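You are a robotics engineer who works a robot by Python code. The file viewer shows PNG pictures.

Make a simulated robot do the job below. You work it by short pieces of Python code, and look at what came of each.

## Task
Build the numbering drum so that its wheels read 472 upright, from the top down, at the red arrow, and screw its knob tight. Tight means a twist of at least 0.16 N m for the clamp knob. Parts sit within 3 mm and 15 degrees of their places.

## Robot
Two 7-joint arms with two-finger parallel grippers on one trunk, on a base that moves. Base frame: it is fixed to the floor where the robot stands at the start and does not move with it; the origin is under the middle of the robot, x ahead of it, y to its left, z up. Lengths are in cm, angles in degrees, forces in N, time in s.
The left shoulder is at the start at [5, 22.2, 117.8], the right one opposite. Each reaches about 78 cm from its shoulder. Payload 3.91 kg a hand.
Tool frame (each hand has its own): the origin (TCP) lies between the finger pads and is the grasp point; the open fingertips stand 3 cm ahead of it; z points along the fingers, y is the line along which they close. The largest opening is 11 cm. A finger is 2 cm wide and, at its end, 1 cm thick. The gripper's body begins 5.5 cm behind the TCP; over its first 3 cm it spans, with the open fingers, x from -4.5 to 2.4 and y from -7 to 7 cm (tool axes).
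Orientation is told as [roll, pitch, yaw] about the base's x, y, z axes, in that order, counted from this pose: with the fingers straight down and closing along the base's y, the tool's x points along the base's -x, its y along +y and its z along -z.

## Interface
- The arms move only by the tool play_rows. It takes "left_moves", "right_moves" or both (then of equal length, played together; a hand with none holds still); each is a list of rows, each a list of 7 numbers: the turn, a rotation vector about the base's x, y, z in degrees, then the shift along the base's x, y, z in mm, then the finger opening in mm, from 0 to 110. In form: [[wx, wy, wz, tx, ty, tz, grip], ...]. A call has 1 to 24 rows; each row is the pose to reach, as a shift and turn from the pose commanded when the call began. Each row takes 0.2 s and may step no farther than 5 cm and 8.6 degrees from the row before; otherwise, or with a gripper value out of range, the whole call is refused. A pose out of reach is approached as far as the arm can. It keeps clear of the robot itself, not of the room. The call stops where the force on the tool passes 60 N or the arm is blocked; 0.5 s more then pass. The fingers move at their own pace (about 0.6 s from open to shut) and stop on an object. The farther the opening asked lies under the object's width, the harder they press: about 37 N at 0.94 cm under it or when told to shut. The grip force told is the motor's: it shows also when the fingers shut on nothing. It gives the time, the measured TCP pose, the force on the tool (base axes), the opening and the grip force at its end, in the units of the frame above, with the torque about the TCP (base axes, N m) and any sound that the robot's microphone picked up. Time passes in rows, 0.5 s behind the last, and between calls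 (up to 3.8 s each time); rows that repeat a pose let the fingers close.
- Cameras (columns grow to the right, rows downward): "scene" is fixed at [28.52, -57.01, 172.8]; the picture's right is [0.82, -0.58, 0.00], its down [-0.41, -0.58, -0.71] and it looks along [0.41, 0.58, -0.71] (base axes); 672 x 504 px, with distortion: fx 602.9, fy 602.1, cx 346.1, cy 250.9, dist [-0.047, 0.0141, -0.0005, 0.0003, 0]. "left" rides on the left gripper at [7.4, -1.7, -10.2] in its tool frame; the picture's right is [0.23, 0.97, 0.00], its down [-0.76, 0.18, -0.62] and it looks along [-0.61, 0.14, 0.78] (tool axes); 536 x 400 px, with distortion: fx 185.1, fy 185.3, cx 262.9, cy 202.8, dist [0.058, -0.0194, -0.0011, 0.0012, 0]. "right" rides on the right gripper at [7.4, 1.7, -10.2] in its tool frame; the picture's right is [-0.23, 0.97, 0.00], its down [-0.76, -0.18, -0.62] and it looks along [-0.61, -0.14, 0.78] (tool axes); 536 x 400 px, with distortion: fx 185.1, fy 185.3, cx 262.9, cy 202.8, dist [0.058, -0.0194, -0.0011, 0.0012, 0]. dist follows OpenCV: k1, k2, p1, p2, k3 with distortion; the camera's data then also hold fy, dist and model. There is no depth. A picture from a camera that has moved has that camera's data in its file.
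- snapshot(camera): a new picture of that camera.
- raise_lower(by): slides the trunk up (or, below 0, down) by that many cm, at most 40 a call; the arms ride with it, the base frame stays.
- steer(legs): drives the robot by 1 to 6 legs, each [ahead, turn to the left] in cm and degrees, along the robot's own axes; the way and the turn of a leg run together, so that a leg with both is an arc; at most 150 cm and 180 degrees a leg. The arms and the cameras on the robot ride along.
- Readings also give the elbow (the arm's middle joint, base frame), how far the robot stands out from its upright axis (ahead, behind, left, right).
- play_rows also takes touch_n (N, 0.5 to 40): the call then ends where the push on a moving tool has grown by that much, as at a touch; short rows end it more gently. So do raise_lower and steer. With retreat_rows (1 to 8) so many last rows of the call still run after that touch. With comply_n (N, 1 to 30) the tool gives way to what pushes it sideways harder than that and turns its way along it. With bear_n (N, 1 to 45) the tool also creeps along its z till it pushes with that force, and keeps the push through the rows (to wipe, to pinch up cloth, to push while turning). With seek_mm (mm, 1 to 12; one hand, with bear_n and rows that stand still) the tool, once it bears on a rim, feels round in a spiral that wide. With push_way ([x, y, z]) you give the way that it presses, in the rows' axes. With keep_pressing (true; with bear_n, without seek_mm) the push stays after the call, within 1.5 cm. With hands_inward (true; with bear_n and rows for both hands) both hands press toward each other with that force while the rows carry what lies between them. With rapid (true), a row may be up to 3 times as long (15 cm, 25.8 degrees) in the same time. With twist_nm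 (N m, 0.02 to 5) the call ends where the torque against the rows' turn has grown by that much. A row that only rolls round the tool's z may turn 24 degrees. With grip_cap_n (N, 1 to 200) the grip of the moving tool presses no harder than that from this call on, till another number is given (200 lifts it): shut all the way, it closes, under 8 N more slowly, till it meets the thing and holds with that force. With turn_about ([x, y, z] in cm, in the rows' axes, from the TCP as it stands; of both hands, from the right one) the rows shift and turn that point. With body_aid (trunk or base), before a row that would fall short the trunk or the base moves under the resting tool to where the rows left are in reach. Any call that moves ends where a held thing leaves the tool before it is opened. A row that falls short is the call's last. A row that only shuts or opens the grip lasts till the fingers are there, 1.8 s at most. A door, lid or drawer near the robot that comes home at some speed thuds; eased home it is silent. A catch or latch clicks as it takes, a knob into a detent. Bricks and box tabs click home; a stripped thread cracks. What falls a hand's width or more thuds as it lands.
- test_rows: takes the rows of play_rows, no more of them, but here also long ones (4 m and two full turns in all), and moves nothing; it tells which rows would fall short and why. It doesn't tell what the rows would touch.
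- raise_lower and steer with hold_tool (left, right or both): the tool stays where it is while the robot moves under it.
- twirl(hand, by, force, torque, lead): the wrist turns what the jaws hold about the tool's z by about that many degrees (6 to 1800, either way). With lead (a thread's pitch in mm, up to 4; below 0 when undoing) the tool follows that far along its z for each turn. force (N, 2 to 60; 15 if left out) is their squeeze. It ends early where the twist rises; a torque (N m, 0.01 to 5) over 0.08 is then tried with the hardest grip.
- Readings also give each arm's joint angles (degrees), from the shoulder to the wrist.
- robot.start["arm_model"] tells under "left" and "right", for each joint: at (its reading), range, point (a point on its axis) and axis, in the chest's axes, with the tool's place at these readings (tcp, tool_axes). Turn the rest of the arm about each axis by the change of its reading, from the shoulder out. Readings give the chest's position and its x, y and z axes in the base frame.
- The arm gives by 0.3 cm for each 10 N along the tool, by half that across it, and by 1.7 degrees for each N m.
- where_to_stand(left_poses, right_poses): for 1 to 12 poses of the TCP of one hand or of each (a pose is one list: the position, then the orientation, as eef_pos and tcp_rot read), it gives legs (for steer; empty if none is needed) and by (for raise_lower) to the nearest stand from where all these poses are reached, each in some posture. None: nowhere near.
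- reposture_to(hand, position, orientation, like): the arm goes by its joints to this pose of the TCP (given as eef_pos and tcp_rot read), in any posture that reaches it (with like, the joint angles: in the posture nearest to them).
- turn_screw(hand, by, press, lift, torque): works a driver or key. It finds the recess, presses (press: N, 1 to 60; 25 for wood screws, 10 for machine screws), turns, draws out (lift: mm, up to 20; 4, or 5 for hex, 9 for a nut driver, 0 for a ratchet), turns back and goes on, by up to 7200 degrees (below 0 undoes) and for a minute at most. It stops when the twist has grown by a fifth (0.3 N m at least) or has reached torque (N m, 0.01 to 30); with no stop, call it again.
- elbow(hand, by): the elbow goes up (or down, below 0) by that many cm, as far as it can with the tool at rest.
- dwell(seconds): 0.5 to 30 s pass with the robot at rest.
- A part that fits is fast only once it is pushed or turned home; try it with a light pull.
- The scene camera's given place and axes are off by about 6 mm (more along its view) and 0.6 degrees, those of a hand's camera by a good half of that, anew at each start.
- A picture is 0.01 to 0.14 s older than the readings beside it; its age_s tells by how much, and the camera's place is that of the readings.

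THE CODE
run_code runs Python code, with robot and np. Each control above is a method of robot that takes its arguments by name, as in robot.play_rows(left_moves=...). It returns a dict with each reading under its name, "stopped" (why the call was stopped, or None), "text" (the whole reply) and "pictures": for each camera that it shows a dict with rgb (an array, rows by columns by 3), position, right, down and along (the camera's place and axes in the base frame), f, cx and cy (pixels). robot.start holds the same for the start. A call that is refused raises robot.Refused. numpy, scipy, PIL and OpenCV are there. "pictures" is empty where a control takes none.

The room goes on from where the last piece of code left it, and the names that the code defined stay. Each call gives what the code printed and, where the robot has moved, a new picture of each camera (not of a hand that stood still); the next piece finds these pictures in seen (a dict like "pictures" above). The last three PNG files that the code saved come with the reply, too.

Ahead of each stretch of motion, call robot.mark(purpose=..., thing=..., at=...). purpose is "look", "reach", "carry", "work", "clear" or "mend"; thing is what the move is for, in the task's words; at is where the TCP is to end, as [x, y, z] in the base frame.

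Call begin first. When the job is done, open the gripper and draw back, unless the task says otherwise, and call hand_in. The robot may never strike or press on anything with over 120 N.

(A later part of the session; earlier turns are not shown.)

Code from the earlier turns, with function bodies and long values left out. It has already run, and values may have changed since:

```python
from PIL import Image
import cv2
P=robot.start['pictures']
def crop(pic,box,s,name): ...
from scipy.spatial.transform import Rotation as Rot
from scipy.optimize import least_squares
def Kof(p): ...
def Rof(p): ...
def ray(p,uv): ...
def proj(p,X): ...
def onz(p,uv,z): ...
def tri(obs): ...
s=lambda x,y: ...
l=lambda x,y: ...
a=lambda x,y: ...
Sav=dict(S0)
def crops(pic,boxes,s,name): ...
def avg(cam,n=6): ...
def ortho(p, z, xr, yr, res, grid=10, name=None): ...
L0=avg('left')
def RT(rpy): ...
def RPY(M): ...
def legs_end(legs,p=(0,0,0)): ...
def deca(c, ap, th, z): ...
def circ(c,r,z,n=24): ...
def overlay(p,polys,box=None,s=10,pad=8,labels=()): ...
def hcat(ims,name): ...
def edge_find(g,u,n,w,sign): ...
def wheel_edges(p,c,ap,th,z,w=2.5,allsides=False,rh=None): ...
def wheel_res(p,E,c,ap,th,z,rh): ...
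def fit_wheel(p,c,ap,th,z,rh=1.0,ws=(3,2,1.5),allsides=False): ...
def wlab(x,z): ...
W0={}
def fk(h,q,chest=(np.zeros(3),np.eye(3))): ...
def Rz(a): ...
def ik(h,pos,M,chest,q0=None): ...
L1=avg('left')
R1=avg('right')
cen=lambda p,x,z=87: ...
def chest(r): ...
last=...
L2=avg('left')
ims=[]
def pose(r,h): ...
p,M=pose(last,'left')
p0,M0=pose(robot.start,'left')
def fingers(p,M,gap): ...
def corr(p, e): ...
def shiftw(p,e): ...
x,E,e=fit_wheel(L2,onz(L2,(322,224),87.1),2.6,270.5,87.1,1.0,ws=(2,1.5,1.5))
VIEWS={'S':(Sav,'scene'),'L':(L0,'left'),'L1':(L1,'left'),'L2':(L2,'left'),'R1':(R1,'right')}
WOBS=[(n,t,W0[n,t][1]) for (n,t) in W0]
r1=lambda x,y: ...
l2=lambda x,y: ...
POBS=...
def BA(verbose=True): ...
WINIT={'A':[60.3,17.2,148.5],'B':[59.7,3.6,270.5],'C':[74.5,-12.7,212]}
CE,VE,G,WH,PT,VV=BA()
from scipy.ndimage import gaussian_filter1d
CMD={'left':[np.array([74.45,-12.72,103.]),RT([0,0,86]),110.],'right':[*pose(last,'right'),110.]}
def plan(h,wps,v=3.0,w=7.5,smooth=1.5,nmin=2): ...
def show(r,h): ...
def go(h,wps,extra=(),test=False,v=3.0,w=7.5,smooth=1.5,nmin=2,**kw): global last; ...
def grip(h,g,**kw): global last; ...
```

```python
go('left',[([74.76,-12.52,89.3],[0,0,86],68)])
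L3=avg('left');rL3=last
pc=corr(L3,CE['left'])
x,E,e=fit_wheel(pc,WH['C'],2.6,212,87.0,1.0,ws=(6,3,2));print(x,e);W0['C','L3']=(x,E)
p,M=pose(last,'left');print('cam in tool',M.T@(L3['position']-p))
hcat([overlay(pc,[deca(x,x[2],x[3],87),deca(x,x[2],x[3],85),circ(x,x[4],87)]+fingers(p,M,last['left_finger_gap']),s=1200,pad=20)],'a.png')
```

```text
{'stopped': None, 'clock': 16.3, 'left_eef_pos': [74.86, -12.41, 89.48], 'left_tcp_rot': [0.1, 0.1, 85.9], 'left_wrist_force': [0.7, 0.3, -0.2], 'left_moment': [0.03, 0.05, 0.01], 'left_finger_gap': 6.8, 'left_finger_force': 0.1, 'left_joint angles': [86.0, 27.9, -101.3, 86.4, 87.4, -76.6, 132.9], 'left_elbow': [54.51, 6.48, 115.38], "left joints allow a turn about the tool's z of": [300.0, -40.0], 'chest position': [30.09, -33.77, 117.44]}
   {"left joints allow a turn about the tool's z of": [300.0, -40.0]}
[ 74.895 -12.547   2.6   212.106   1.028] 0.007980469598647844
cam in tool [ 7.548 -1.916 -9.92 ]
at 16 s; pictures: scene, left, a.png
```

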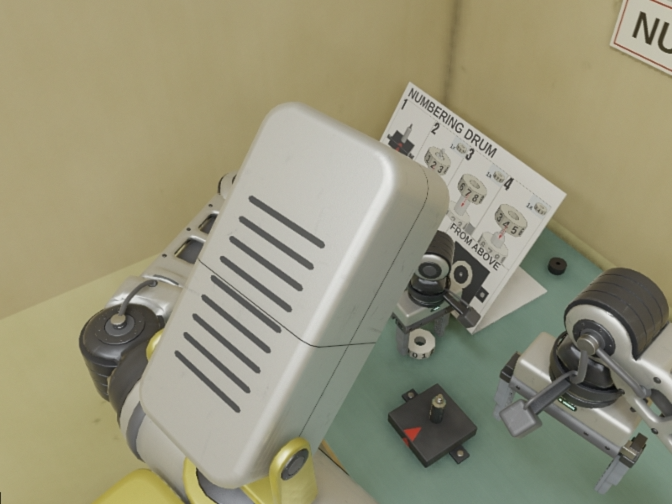

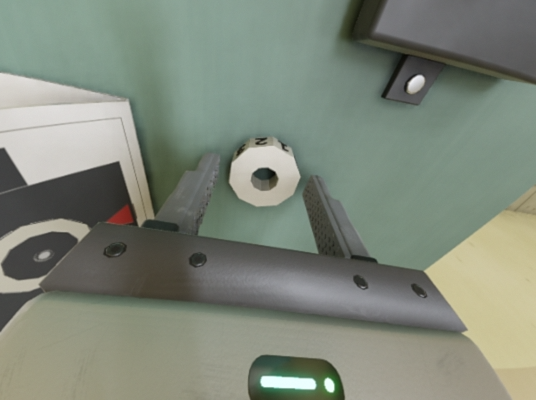

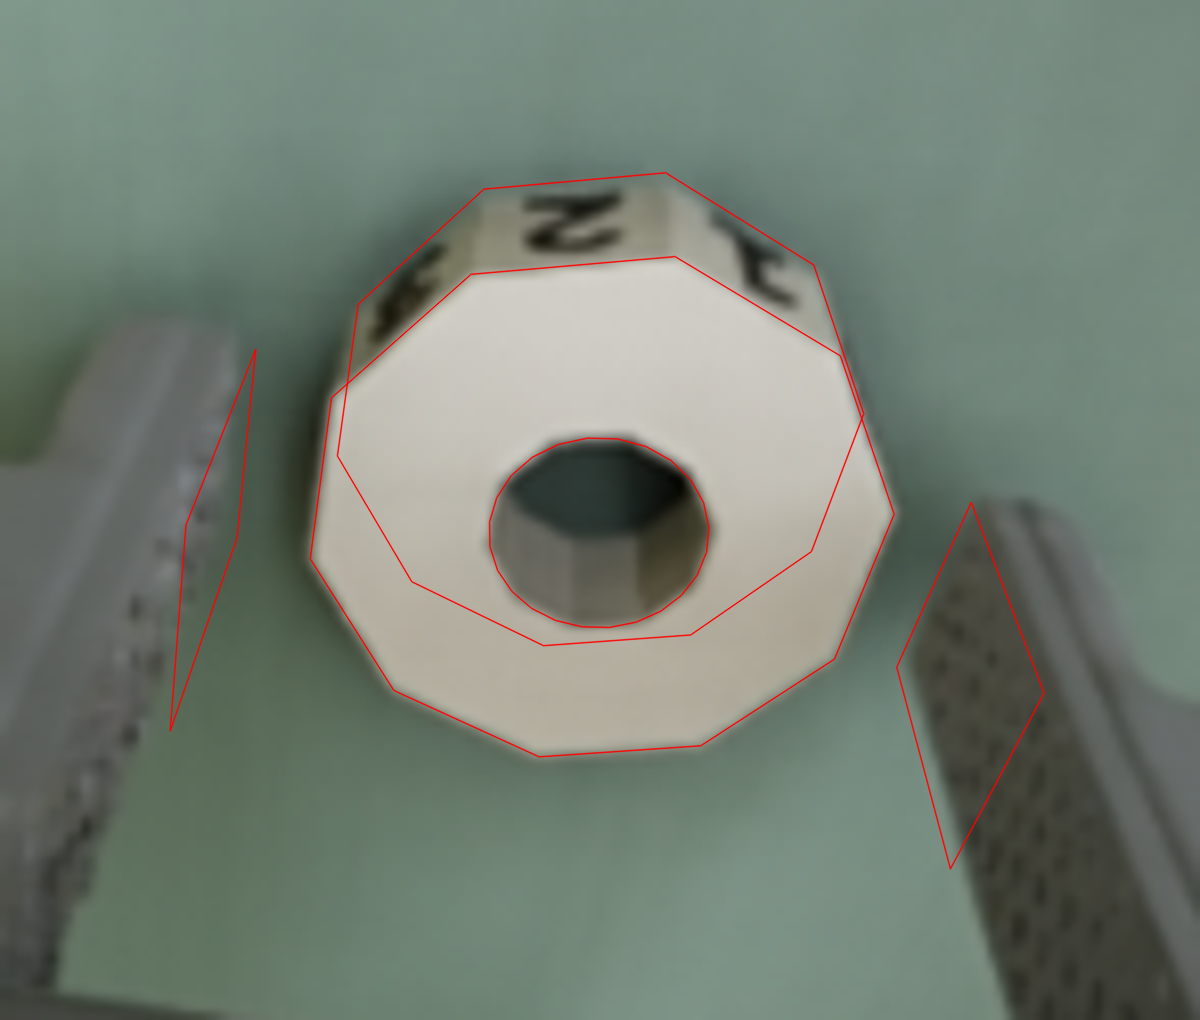

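```python
p,M=pose(last,'left')
for nm,q in (('reply',last['pictures'].get('left')),('snap',L3),('seen',seen['left'])):
    if q is not None: print(nm,q['position'],M.T@(q['position']-p),Rof(q)@M)
VIEWS['L3']=(L3,'left');WOBS.append(('C','L3',W0['C','L3'][1]))
POBS['screwL'].append(('L3',(415,83.5)));POBS['cardBR'].append(('L3',(130,97.5)))
CE,VE,G,WH,PT,VV=BA()
print(VE)
x=WH['C'];pc=VV['L3']
hcat([overlay(pc,[deca(x,2.6,x[2],G[0]),deca(x,2.6,x[2],G[0]-1.6),deca(x,1.0,x[2],G[0]-1.6)],s=800,pad=10),overlay(corr(avg('scene'),CE['scene']),[deca(x,2.6,x[2],G[0])]+fingers(p,M,6.8),s=800,pad=10)],'a.png')
```

```text
snap [ 76.25 -20.06  99.41] [ 7.548 -1.916 -9.92 ] [[ 0.227  0.974  0.   ]
 [-0.762  0.178 -0.623]
 [-0.607  0.141  0.782]]
seen [ 76.25 -20.06  99.41] [ 7.548 -1.916 -9.92 ] [[ 0.227  0.974  0.   ]
 [-0.762  0.178 -0.623]
 [-0.607  0.141  0.782]]
cost 37.85141805833534
scene [-0.074 -0.057 -0.848 -0.032 -0.319  0.143] +- [0.33 0.35 0.3  0.18 0.18 0.15]
left [ 0.086  0.03   0.348 -0.152  0.041 -0.092] +- [0.11 0.19 0.23 0.13 0.12 0.13]
right [ 0.187  0.139  0.373 -0.098 -0.045  0.117] +- [0.19 0.22 0.28 0.23 0.2  0.22]
A [ 60.62   17.375 148.769] +- [0.11 0.09 1.92]
B [ 60.042   3.744 271.077] +- [0.1  0.09 1.61]
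C [ 74.802 -12.487 212.071] +- [0.1  0.08 0.78]
screwL [ 66.957 -19.638  85.94 ] +- [0.12 0.1  0.29]
screwR [ 66.546 -32.088  86.215] +- [0.42 0.34 1.1 ]
arrow [ 63.964 -25.745  87.635] +- [0.13 0.12 0.31]
arrowL [ 61.275 -24.522  87.647] +- [0.13 0.11 0.29]
arrowR [ 61.233 -26.802  87.526] +- [0.13 0.12 0.31]
cardBR [ 84.297 -16.023  85.069] +- [0.14 0.1  0.34]
g [86.984  2.581  1.036  0.19   0.252  0.169] [0.283 0.012 0.009 0.06  0.045 0.072]
{'S': array([-0.002, -0.001,  0.003,  0.004,  0.007,  0.003]), 'L': array([ 0.003, -0.001,  0.009,  0.001,  0.012,  0.009]), 'L1': array([ 0.004, -0.006,  0.007, -0.006, -0.005, -0.021]), 'L2': array([ 0.044, -0.02 , -0.029,  0.02 , -0.012,  0.018]), 'R1': array([ 0.009,  0.009, -0.   ,  0.003, -0.008, -0.01 ]), 'L3': array([-0.057,  0.02 ,  0.009,  0.003,  0.017,  0.003])}
at 16 s; pictures: a.png
```

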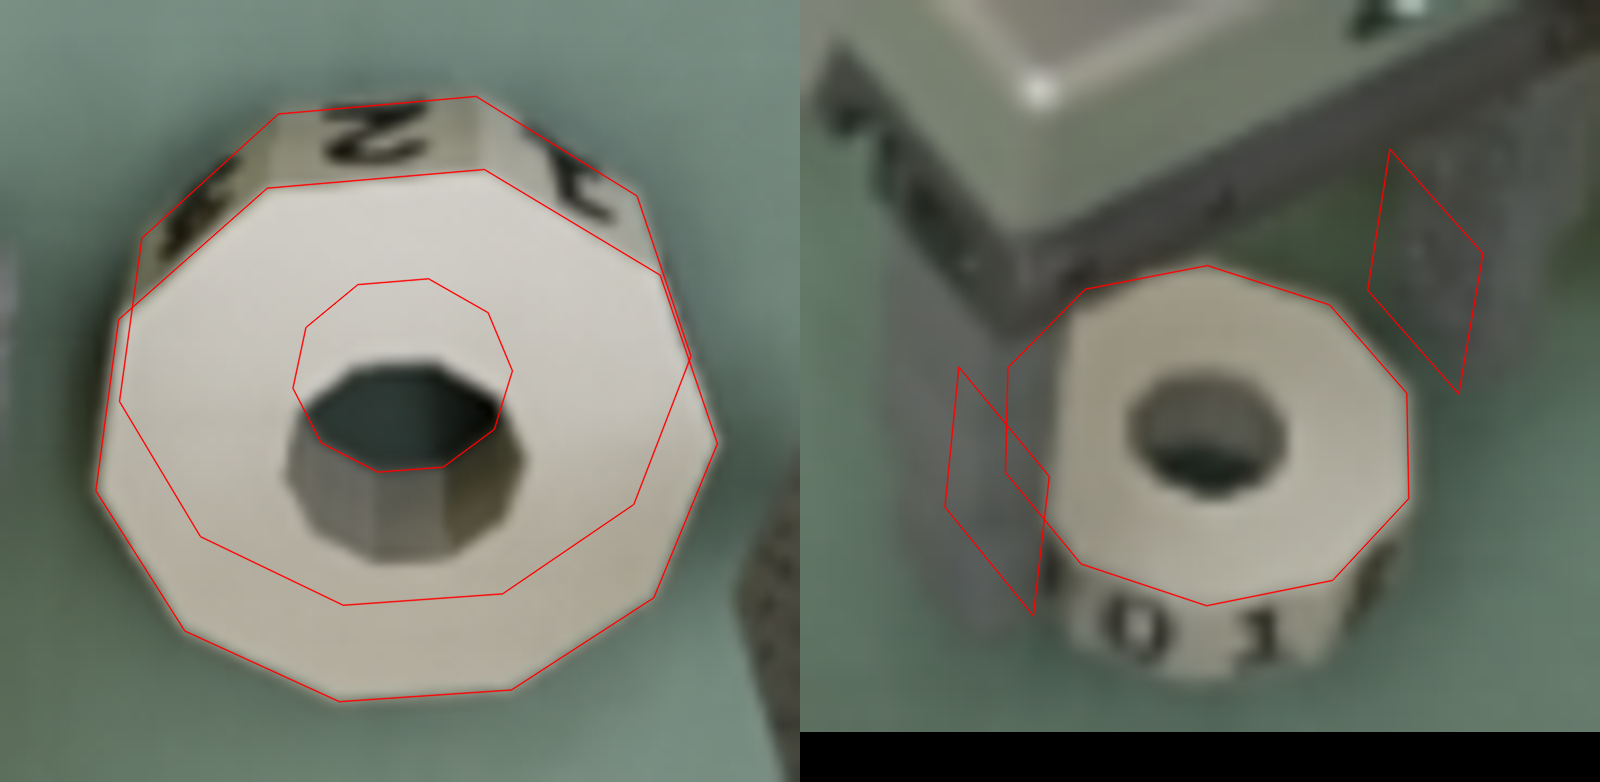

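```python
go('left',[([74.78,-12.5,88.6],[0,0,86],62)],touch_n=4)
if not last['stopped']:
    grip('left',44)
```

```text
{'stopped': None, 'clock': 17.1, 'left_eef_pos': [74.88, -12.49, 88.72], 'left_tcp_rot': [0.1, 0.1, 85.9], 'left_wrist_force': [-0.3, -0.7, 0.0], 'left_moment': [-0.02, -0.05, 0.04], 'left_finger_gap': 6.19, 'left_finger_force': 0.1, 'left_joint angles': [85.2, 27.8, -101.6, 85.8, 86.8, -76.0, 132.7], 'left_elbow': [54.6, 6.59, 114.63], "left joints allow a turn about the tool's z of": [300.0, -40.0], 'chest position': [30.09, -33.77, 117.44]}
   {"left joints allow a turn about the tool's z of": [300.0, -40.0]}
{'stopped': None, 'clock': 17.7, 'left_eef_pos': [74.88, -12.5, 88.7], 'left_tcp_rot': [0.1, 0.1, 85.9], 'left_wrist_force': [0.1, 0.3, -0.3], 'left_mean force': [-0.13, -0.22, 0.09], 'left_moment': [0.02, -0.01, -0.01], 'left_finger_gap': 5.12, 'left_finger_force': 27.5, 'left_joint angles': [85.2, 27.8, -101.6, 85.8, 86.8, -75.9, 132.7], 'left_elbow': [54.6, 6.59, 114.63], "left joints allow a turn about the tool's z of": [300.0, -40.0], 'chest position': [30.09, -33.76, 117.44]}
   {'left_mean force': [-0.13, -0.22, 0.09], 'right_mean force': [0.13, 0.24, 0.28], "left joints allow a turn about the tool's z of": [300.0, -40.0]}
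at 18 s; pictures: scene, left
```

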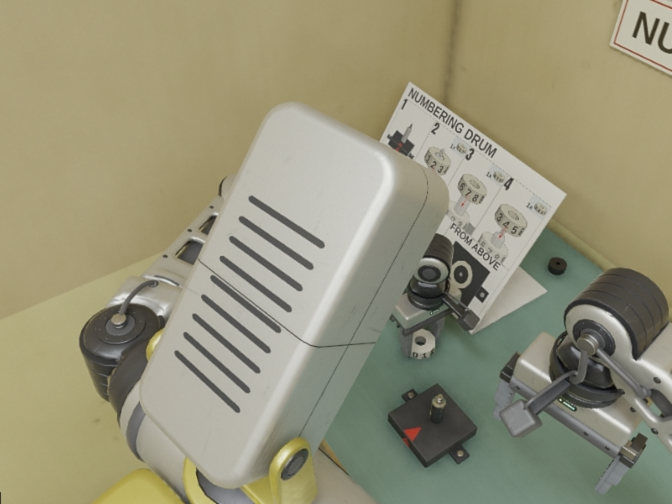

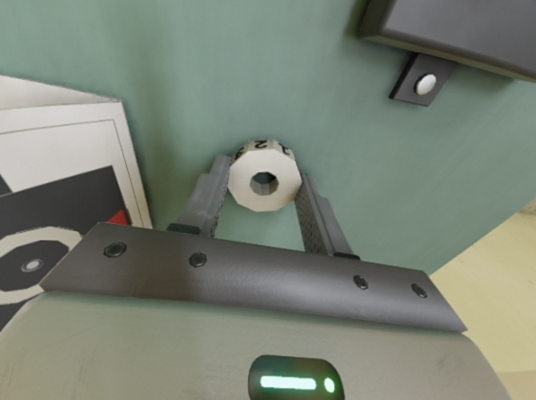

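```python
L4=avg('left');rL4=last
pc=corr(L4,CE['left'])
x,E,e=fit_wheel(pc,WH['C'],2.6,212,G[0],1.03,ws=(4,3,2));print('held',x,e)
print('tip',tri([(VV['S'],s(923,678)),(VV['L'],l(115,242)),(VV['R1'],r1(580,498))]))
print('shoulder',tri([(VV['S'],(418+338/16-.5,385+275/16-.5)),(VV['R1'],r1(551,476))]))
def postm(c,th=-1.8,zb=87.6,zs=92.4,zt=94.4):
    sq=np.array([[-5.5,-5,0],[5,-5,0],[5,5,0],[-5.5,5,0]])@Rz(th).T+[c[0],c[1],zb]
    return [sq,deca(c,.95,th,zb),deca(c,.95,th,zs),circ(c,.35,zt)]
ims=[overlay(VV[t],postm([66.75,-25.85]),s=600,pad=4) for t in ('S','L','R1')]
hcat(ims,'a.png')
ims=[overlay(VV[t],postm([66.75,-25.85])[1:],s=600,pad=6) for t in ('S','L','R1')]
hcat(ims,'b.png')
```

```text
held [ 74.604 -12.574   2.563 211.302   1.024] 0.00827918307136577
tip (array([ 66.742, -25.8  ,  94.023]), [array([-0.559,  1.061]), array([0.049, 0.638]), array([0.354, 0.181])])
shoulder (array([ 66.565, -26.071,  93.073]), [array([ 0.054, -0.254]), array([-0.118, -0.183])])
at 18 s; pictures: a.png, b.png
```

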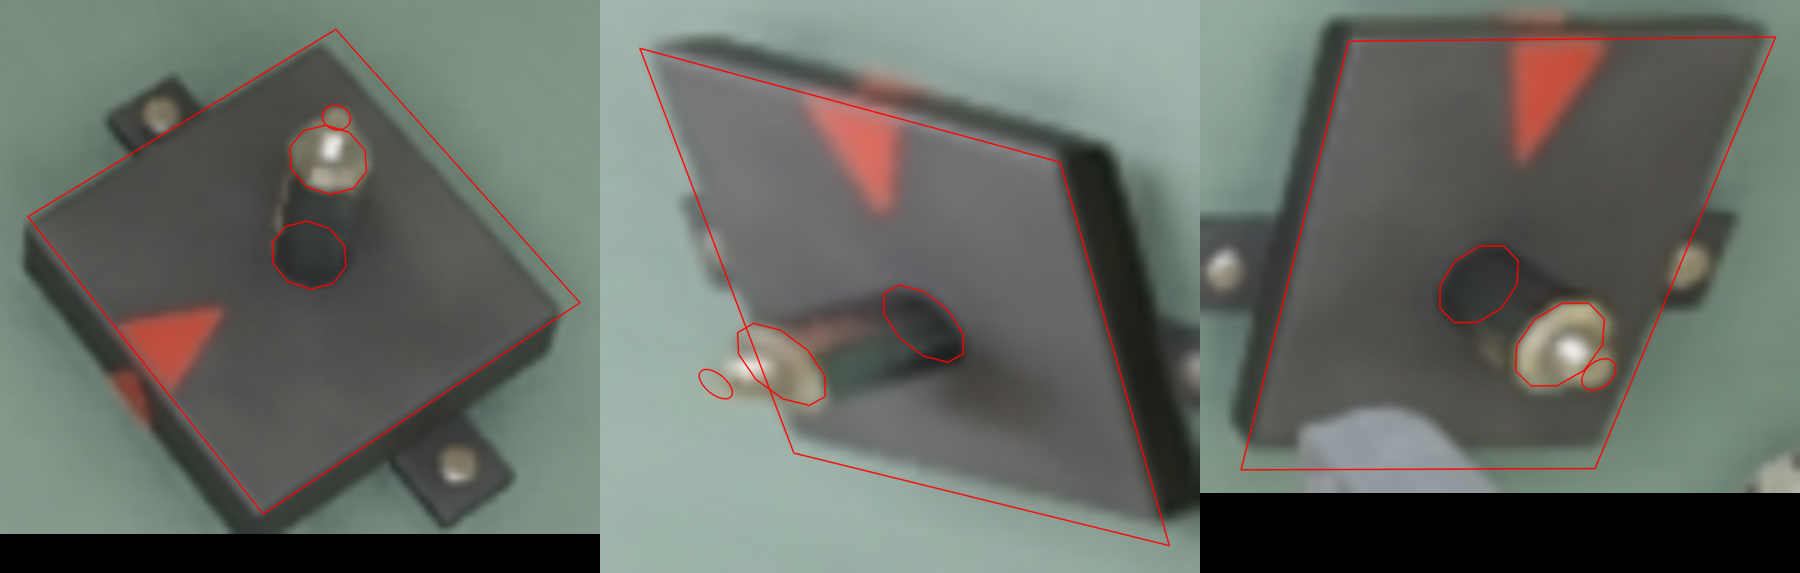

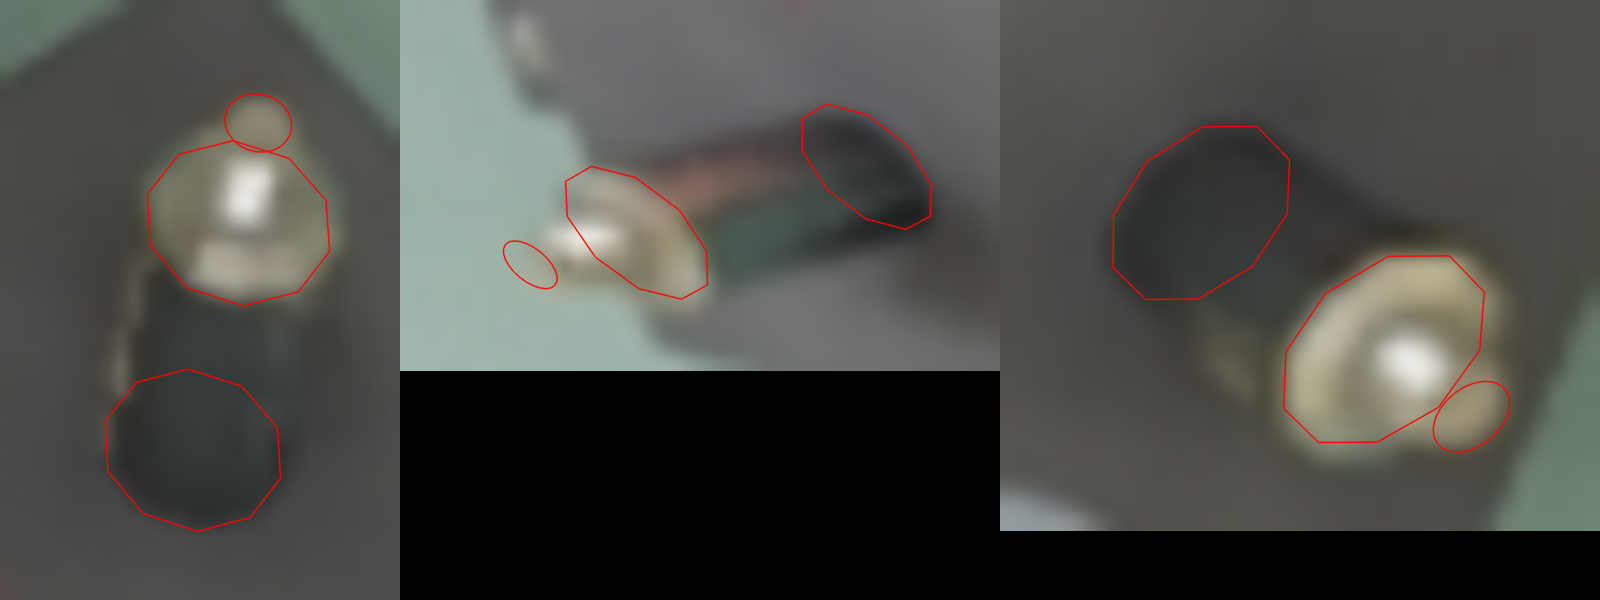

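```python
p,M=pose(rL4,'left');print('cam in tool',M.T@(L4['position']-p),Rof(L4)@M)
MOUNT={'left':(np.array([7.4,-1.7,-10.2]),np.array([[.227,.974,0],[-.761,.178,-.624],[-.608,.141,.782]])),
       'right':(np.array([7.4,1.7,-10.2]),np.array([[-.227,.974,0],[-.761,-.178,-.624],[-.608,-.141,.782]]))}
def mounted(pic,h,p,M):
    q=dict(pic);c,A=MOUNT[h];q['position']=p+M@c;q['right'],q['down'],q['along']=A@M.T;return q
for pic,rr in ((L3,rL3),(L4,rL4)):
    p,M=pose(rr,'left');pc=corr(mounted(pic,'left',p,M),CE['left'])
    x,E,e=fit_wheel(pc,WH['C'],2.6,212,G[0],1.03,ws=(5,3,2));print(x,e,'in tool',M.T@(np.r_[x[:2],G[0]]-p))
hcat([overlay(pc,[deca(x,x[2],x[3],87),circ(x,x[4],87)]+fingers(p,M,last['left_finger_gap']),s=1100,pad=20)],'a.png')
```

```text
cam in tool [ 7.432 -1.577 -9.86 ] [[ 0.227  0.974  0.001]
 [-0.762  0.179 -0.623]
 [-0.607  0.14   0.782]]
[ 74.626 -12.161   2.662 211.937   1.053] 0.007723790644245332 in tool [-0.236  0.247  2.496]
[ 74.68  -12.318   2.642 211.257   1.055] 0.009031064341877393 in tool [-0.17   0.209  1.716]
at 18 s; pictures: a.png
```

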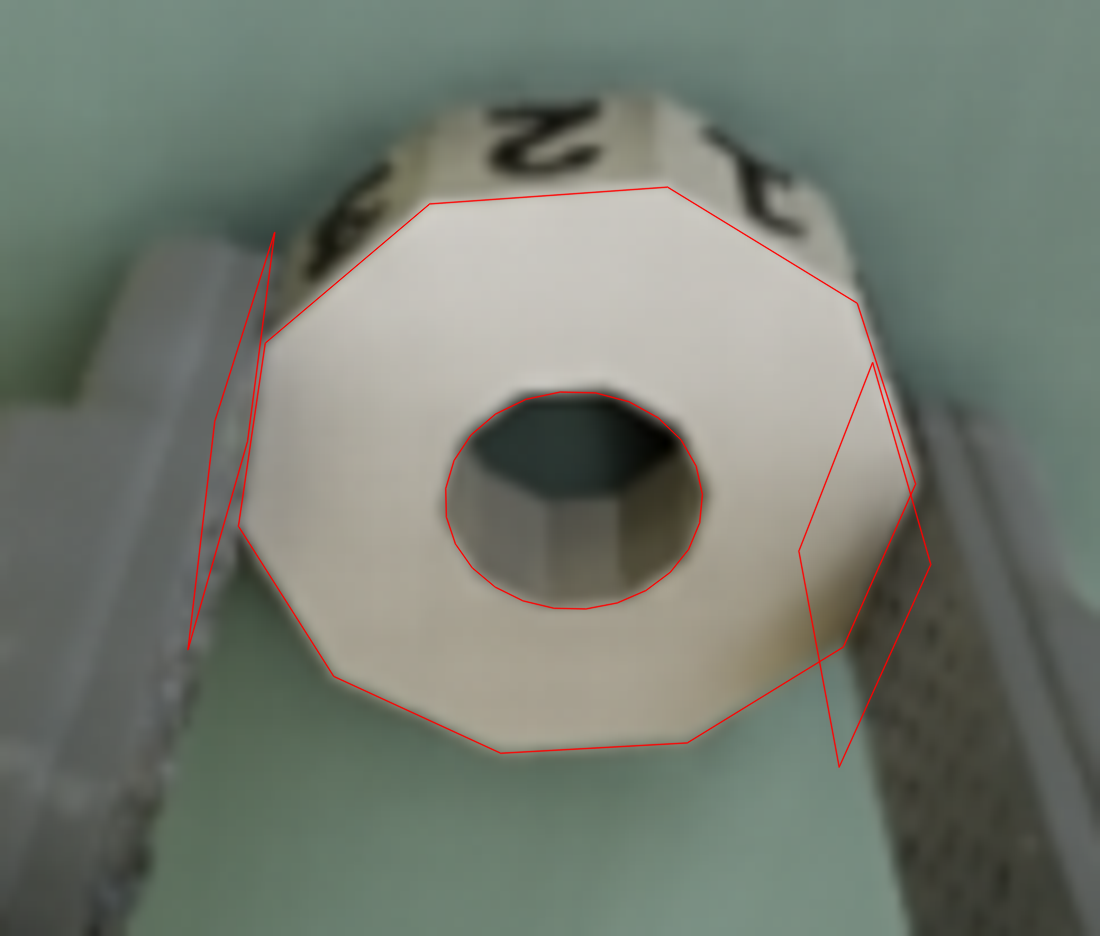

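```python
robot.mark(purpose='carry',thing='first wheel (2) onto the post',at=[66.75,-25.85,90.9])
r=go('left',[([74.78,-12.5,92.5],[0,0,84],44),([72,-17,99.3],[0,0,35],44),([66.7,-25.85,98.6],[0,0,-19.6],44)])
```

```text
{'stopped': 'stopped in row 9 (left hand): the held thing left the tool; the commanded pose is now the measured one', 'clock': 19.6, 'left_eef_pos': [72.31, -16.5, 98.4], 'left_tcp_rot': [0.1, -0.1, 40.4], 'left_wrist_force': [-0.3, 0.2, -0.7], 'left_moment': [-0.01, -0.02, -0.03], 'left_finger_gap': 4.35, 'left_finger_force': 0.0, 'left_joint angles': [93.5, 27.1, -95.1, 95.6, 92.7, -86.3, 96.7], 'left_elbow': [54.71, 6.06, 119.23], "left joints allow a turn about the tool's z of": [260.0, -70.0], 'chest position': [30.07, -33.77, 117.76]}
   {"left joints allow a turn about the tool's z of": [260.0, -70.0], 'stopped in row 9 (left hand)': 'the held thing left the tool; the commanded pose is now the measured one'}
at 20 s; pictures: scene, left
```

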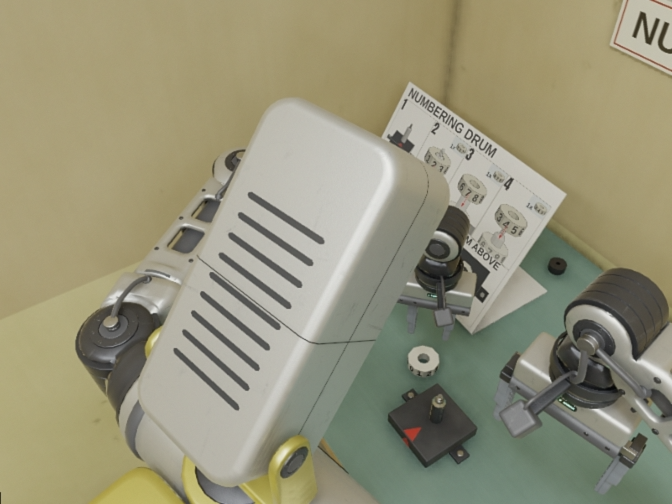

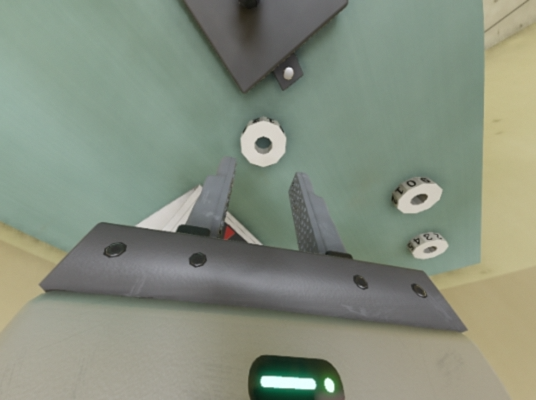

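```python
print(last['text'])
L5=avg('left');rL5=last;S5=avg('scene');R5=avg('right')
crops(L5,[(225,105,305,180)],12,'a.png')
hcat([overlay(S5,[],box=(400,340,446,385),s=16),overlay(R5,[],box=(375,125,425,170),s=16)],'b.png')
p,M=pose(last,'left')
hcat([overlay(corr(S5,CE['scene']),fingers(p,M,4.35),s=800,pad=25),overlay(corr(L5,CE['left']),fingers(p,M,4.35),s=900,pad=45)],'c.png')
```

```text
clock: 19.6
left_eef_pos: [72.31, -16.5, 98.4]
left_tcp_rot: [0.1, -0.1, 40.4]
left_wrist_force: [-0.3, 0.2, -0.7]
left_moment: [-0.01, -0.02, -0.03]
left_finger_gap: 4.35
left_finger_force: 0.0
left_joint angles: [93.5, 27.1, -95.1, 95.6, 92.7, -86.3, 96.7]
left_elbow: [54.71, 6.06, 119.23]
right_eef_pos: [62.28, -45.34, 117.17]
right_tcp_rot: [0.0, 0.0, 11.9]
right_wrist_force: [-0.5, 0.1, -0.5]
right_moment: [0.03, 0.01, 0.01]
right_finger_gap: 10.96
right_finger_force: 0.0
right_joint angles: [101.6, 48.6, -60.5, 125.0, -59.3, 115.2, -94.4]
right_elbow: [64.03, -70.8, 122.94]
left joints allow a turn about the tool's z of: [260.0, -70.0]
trunk travel left (down, up): [-42.0, 6.3]
robot x, y, heading: [30.2, -33.92, 11.7]
stands out: [49.6, 29.3, 40.0, 50.3]
chest position: [30.07, -33.77, 117.76]
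chest axes: [[0.978, 0.2086, 0.0001], [-0.2086, 0.978, 0.0002], [-0.0001, -0.0002, 1.0]]
stopped in row 9 (left hand): the held thing left the tool; the commanded pose is now the measured one
at 20 s; pictures: a.png, b.png, c.png
```

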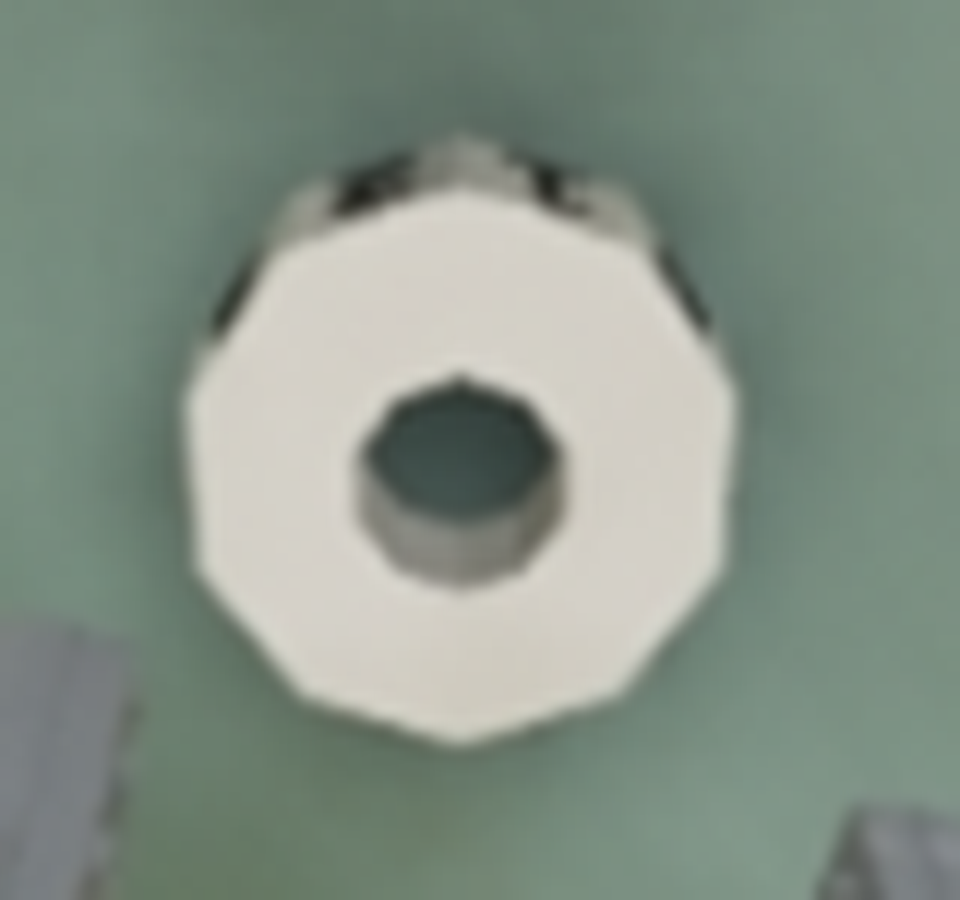

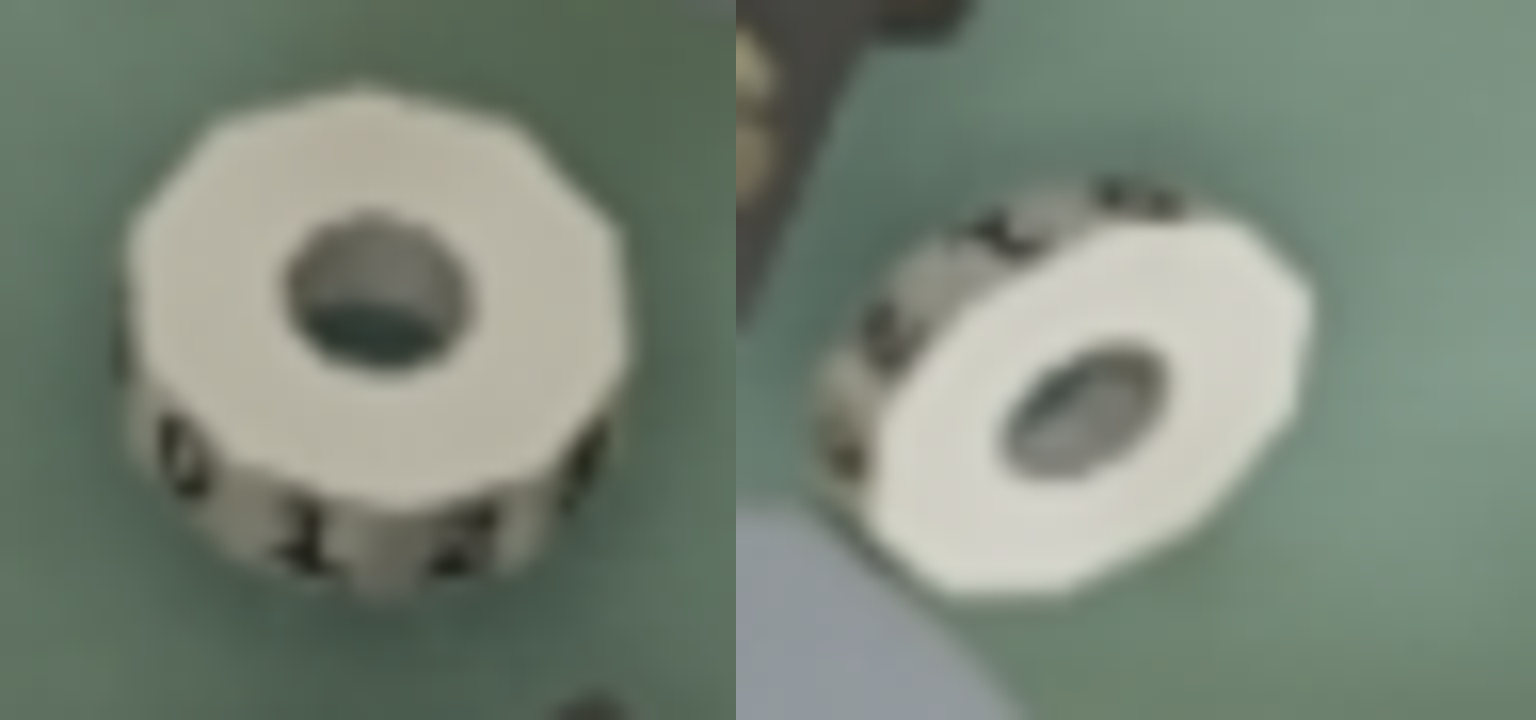

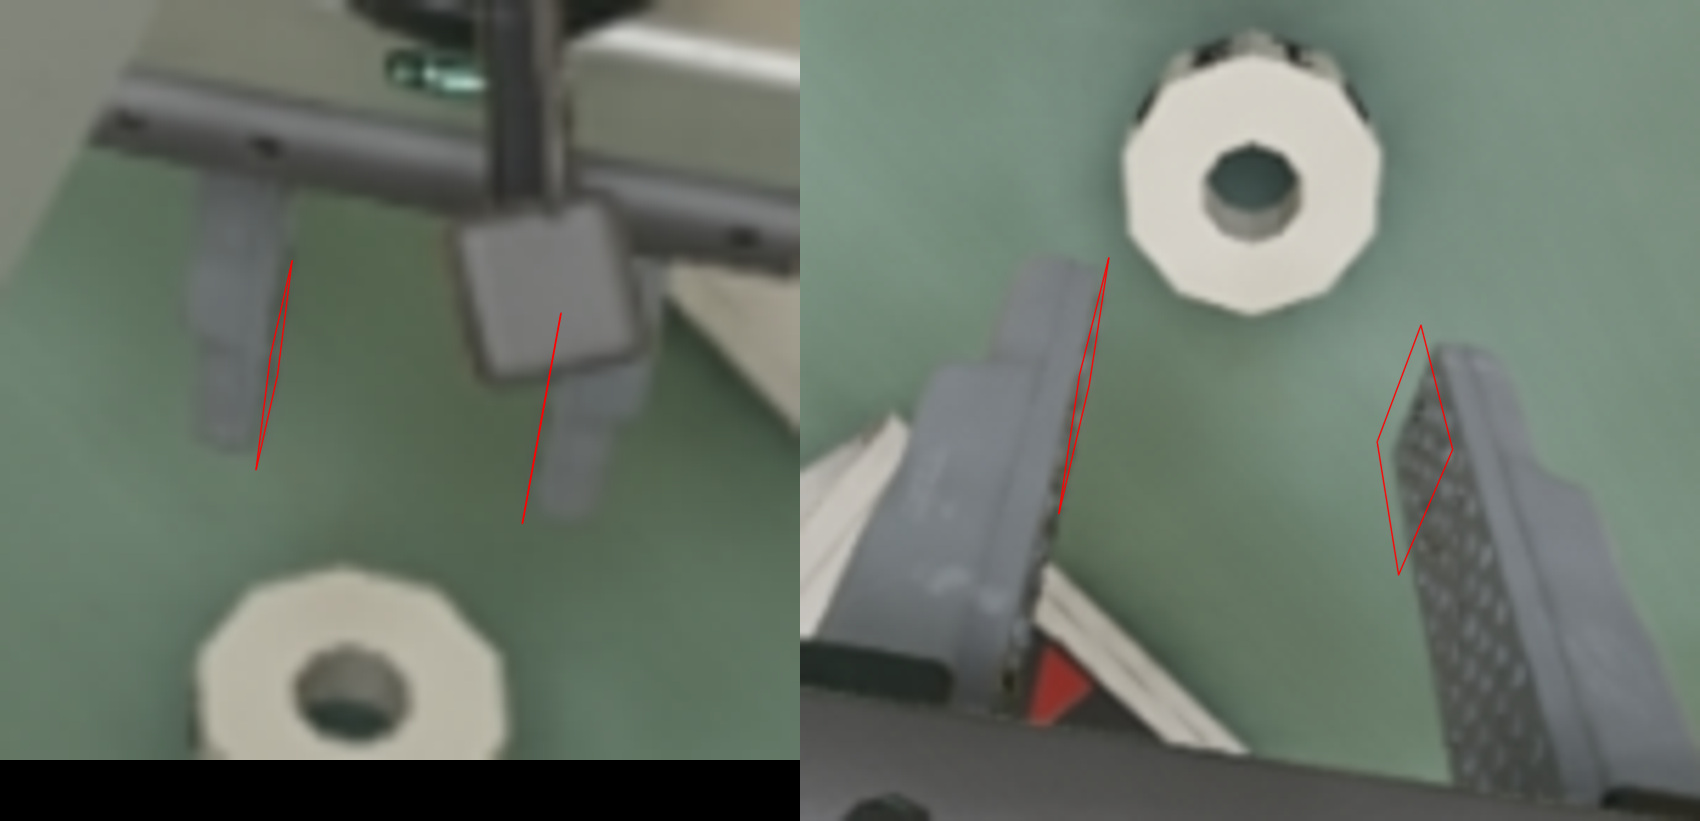

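```python
def zoomgrid(p,c,r=16,s=14):
    box=(int(c[0]-r),int(c[1]-r),int(c[0]+r),int(c[1]+r));im=overlay(p,[],box=box,s=s)
    lo,hi=np.percentile(im,[1,99]);im=np.clip((im-lo)/(hi-lo)*255,0,255).astype(np.uint8)
    for u in range(box[0],box[2]):
        if u%5==0:
            X=int((u+.5-box[0])*s);cv2.putText(im,str(u),(X-12,12),0,.4,(255,0,0),1)
            for v in range(box[1],box[3]):
                if v%5==0:
                    Y=int((v+.5-box[1])*s);cv2.circle(im,(X,Y),1,(255,0,0),-1);cv2.putText(im,str(v),(0,Y+4),0,.4,(255,0,0),1)
    return im
a1=np.hstack([zoomgrid(L0,(184,155)),zoomgrid(L3,(214,162)),zoomgrid(L5,(230,166))])
a2=np.hstack([zoomgrid(L0,(335,190)),zoomgrid(L3,(310,185)),zoomgrid(L5,(296,182))])
Image.fromarray(np.vstack([a1,a2])).save('a.png')
```

```text
at 20 s; pictures: a.png
```

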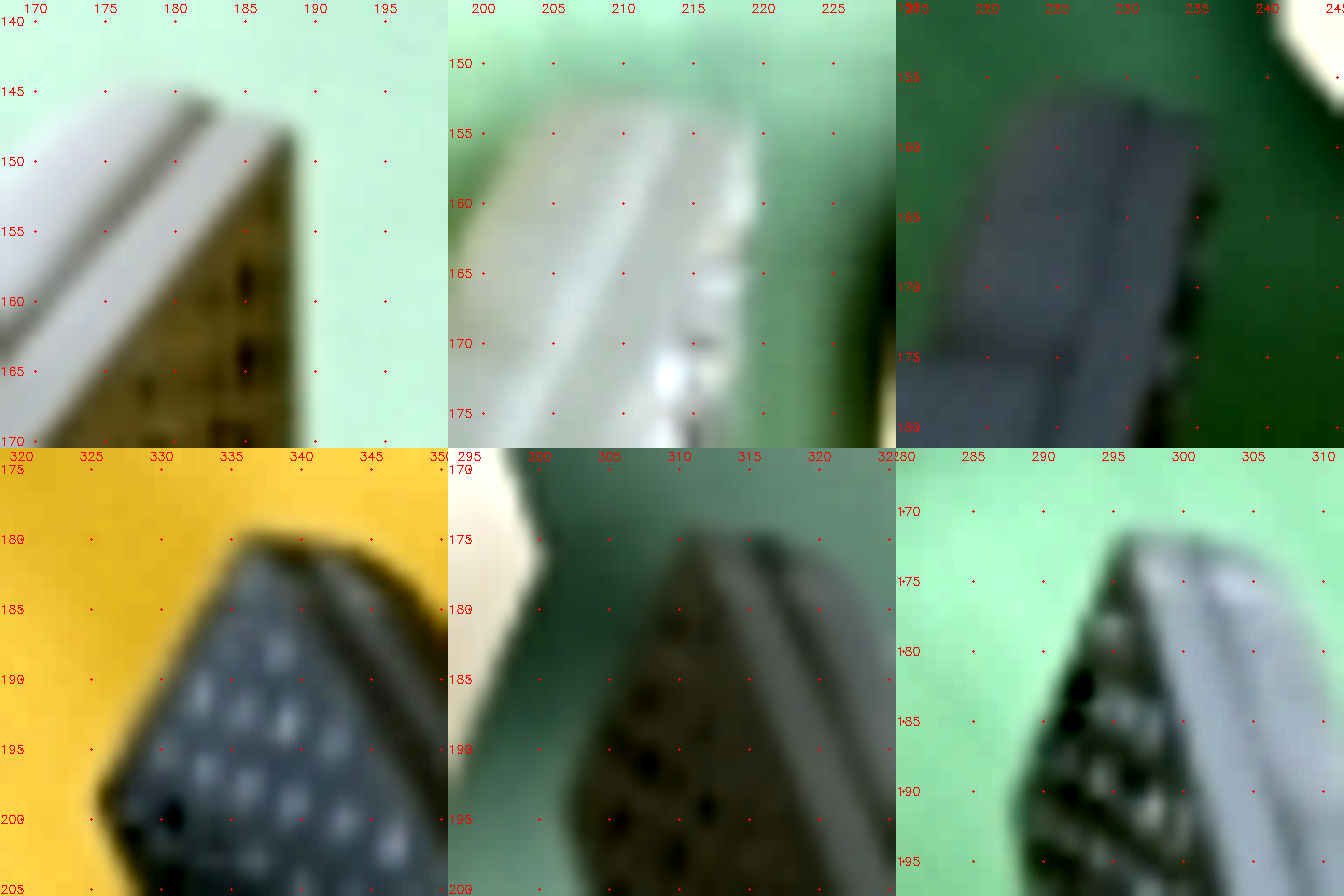

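```python
obs=[(11.0,-1,1,(188.7,147.4)),(6.8,-1,1,(219.6,153.8)),(4.35,-1,1,(236.4,157.6)),
     (11.0,1,1,(335.6,179.3)),(6.8,1,1,(310.9,174.4)),(4.35,1,1,(295.7,171.4)),
     (11.0,1,-1,(324.8,198.7)),(6.8,1,-1,(301.6,194.0)),(4.35,1,-1,(287.6,191.2))]
def toolcam(c,rv=(0,0,0),h='left',pic=None):
    q=dict(L0 if pic is None else pic);q['position']=np.array(c);A=MOUNT[h][1]@Rot.from_rotvec(np.radians(rv)).as_matrix().T
    q['right'],q['down'],q['along']=A;return q
def f(x):
    q=toolcam(x[:3],x[3:6]);res=[(proj(q,[sx*x[7],sg*(g/2+x[6]),3])-uv)/.3 for g,sg,sx,uv in obs]
    return np.r_[np.concatenate(res),x[3:6]/.25]
rr=least_squares(f,[7.4,-1.7,-10,0,0,0,0,1]);print(rr.x,np.sqrt(np.diag(np.linalg.inv(rr.jac.T@rr.jac))),rr.cost)
MT=rr.x
def mounted2(pic,p,M,m=None,h='left'):
    m=MT if m is None else m
    t=toolcam(m[:3],m[3:6],h);q=dict(pic);q['position']=p+M@t['position'];q['right'],q['down'],q['along']=Rof(t)@M.T;return q
for pic,r_ in ((L3,rL3),(L4,rL4)):
  p,M=pose(r_,'left');pc=mounted2(pic,p,M)
  for z in (86.4,86.7,87.0):
    x,E,e=fit_wheel(pc,onz(pc,proj(corr(pic,CE['left']),[74.8,-12.5,87]),z),2.6,212,z,1.03,ws=(5,3,2));print(z,x,e,'in tool',M.T@(np.r_[x[:2],z]-p))
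```

```text
[ 7.201 -1.77  -9.687  0.026 -0.011 -0.343  0.123  0.975] [0.07  0.061 0.079 0.21  0.246 0.139 0.023 0.012] 5.256026067732783
86.4 [ 74.775 -12.047   2.726 212.396   1.078] 0.007400256828514529 in tool [-0.362  0.105  3.08 ]
86.7 [ 74.806 -12.228   2.662 212.281   1.052] 0.008792337010083529 in tool [-0.182  0.062  2.78 ]
87.0 [ 74.838 -12.408   2.598 212.363   1.027] 0.007620592592326059 in tool [-0.005  0.018  2.48 ]
86.4 [ 74.827 -12.192   2.709 211.446   1.082] 0.009505786948152517 in tool [-0.307  0.071  2.3  ]
86.7 [ 74.859 -12.382   2.641 211.4     1.055] 0.008307762883598802 in tool [-0.119  0.026  2.   ]
87.0 [ 74.893 -12.572   2.573 211.382   1.028] 0.008318344757818785 in tool [ 0.068 -0.021  1.7  ]
at 20 s; pictures: none, as the robot has not moved
```

```python
def lview(pic,r): return mounted2(pic,*pose(r,'left'))
pc=lview(L5,rL5);ims=[]
for n,u,th in (('C',(263,143),180),('B',(418,198),271),('A',(428,247),148.5)):
    x,E,e=fit_wheel(pc,onz(pc,u,86.95),2.6,th,86.95,1.03,ws=(3,2,1.5));print(n,x,e)
    ims.append(overlay(pc,[deca(x,x[2],x[3],86.95)],s=500,labels=wlab(x,86.95)))
    if n=='C': xC=x
pc=corr(S5,CE['scene']);x,E,e=fit_wheel(pc,xC,2.6,xC[3],87,1.03);print('scene',x,e)
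ims.append(overlay(pc,[deca(x,x[2],x[3],87)],s=500,labels=wlab(x,87)))
hcat(ims,'a.png')
```

```text
C [ 72.895 -15.798   2.592 179.746   1.017] 0.010218331955756499
B [ 60.025   3.433   2.596 270.44    0.988] 0.013970619042503685
A [ 60.558  16.894   2.613 149.049   0.964] 0.01832905158251741
scene [ 72.929 -15.719   2.611 179.593   0.999] 0.016386696266990408
at 20 s; pictures: a.png
```

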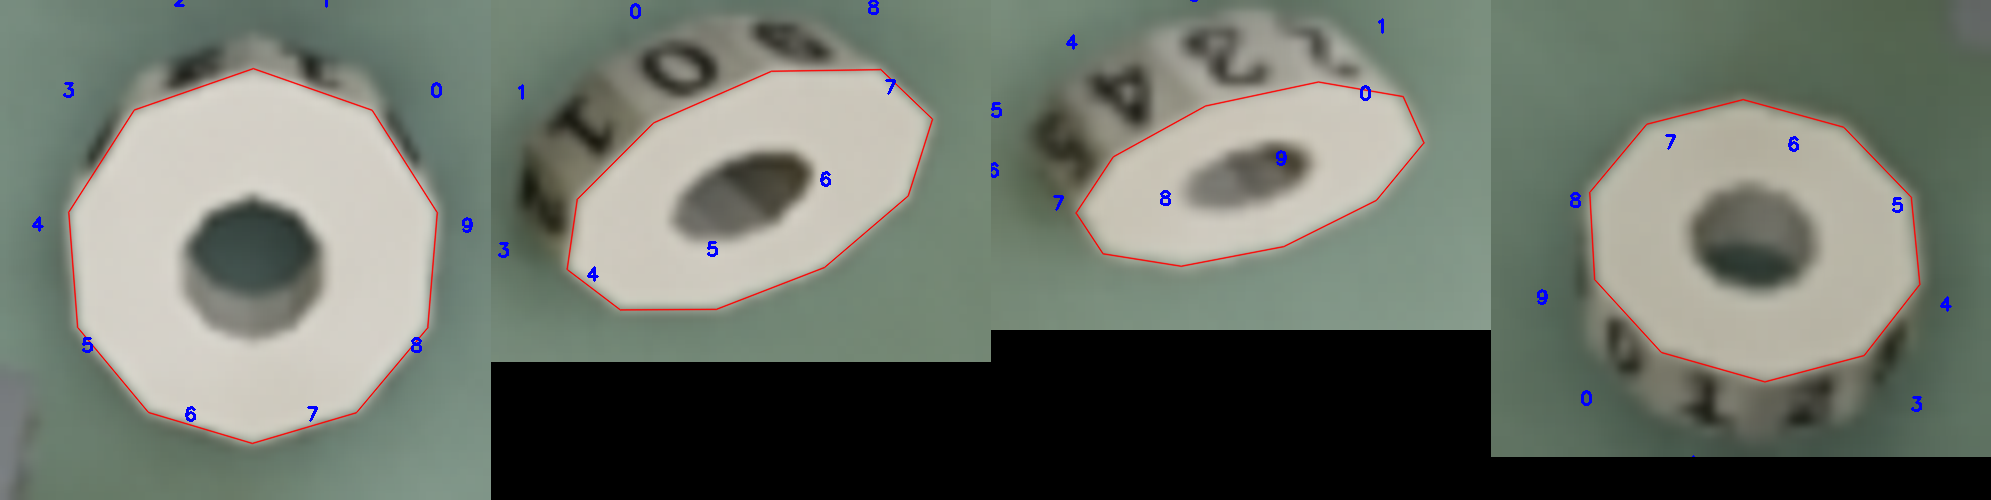

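```python
robot.mark(purpose='mend',thing='first wheel (2), which slipped out',at=[72.9,-15.78,88.5])
go('left',[([72.88,-15.78,92],[0,0,53.7],66),([72.88,-15.78,89.1],[0,0,53.7],64)])
Lx=avg('left');pc=lview(Lx,last);x,E,e=fit_wheel(pc,xC,2.6,xC[3],86.95,1.03,ws=(5,3,2));p,M=pose(last,'left');print(x,e,M.T@(np.r_[x[:2],86.95]-p))
dx,dy=(x[:2]-p[:2])*10
if abs(dx)<4 and abs(dy)<4:
    rows=[[0,0,0,dx,dy,-z,60] for z in (3,5,6.5,8,9.5,11,12.5)];rows.append([0,0,0,dx,dy,-10,60])
    r=robot.play_rows(left_moves=rows,touch_n=2.5,retreat_rows=1);last=r;show(r,'left');CMD['left']=[*pose(r,'left'),60]
```

```text
{'stopped': None, 'clock': 21.1, 'left_eef_pos': [72.89, -15.76, 89.28], 'left_tcp_rot': [0.0, 0.0, 53.5], 'left_wrist_force': [0.2, 0.3, 0.5], 'left_moment': [0.0, -0.01, -0.01], 'left_finger_gap': 6.37, 'left_finger_force': 0.0, 'left_joint angles': [84.4, 26.1, -100.5, 91.2, 84.5, -77.1, 107.8], 'left_elbow': [54.68, 5.83, 114.87], "left joints allow a turn about the tool's z of": [280.0, -60.0], 'chest position': [30.15, -33.81, 117.74]}
   {"left joints allow a turn about the tool's z of": [280.0, -60.0]}
[ 72.937 -15.755   2.608 180.117   1.036] 0.009119911790328894 [-0.032 -0.035  2.33 ]
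{'stopped': None, 'clock': 23.0, 'left_eef_pos': [72.97, -15.65, 88.12], 'left_tcp_rot': [-0.1, 0.0, 53.5], 'left_wrist_force': [0.2, -0.1, 0.1], 'left_moment': [0.0, 0.0, 0.03], 'left_finger_gap': 5.96, 'left_finger_force': 0.1, 'left_joint angles': [83.1, 25.7, -100.9, 90.2, 83.5, -76.1, 107.5], 'left_elbow': [55.0, 5.82, 114.06], "left joints allow a turn about the tool's z of": [280.0, -60.0], 'chest position': [30.16, -33.81, 117.73]}
   {"left joints allow a turn about the tool's z of": [280.0, -60.0]}
at 23 s; pictures: scene, left
```

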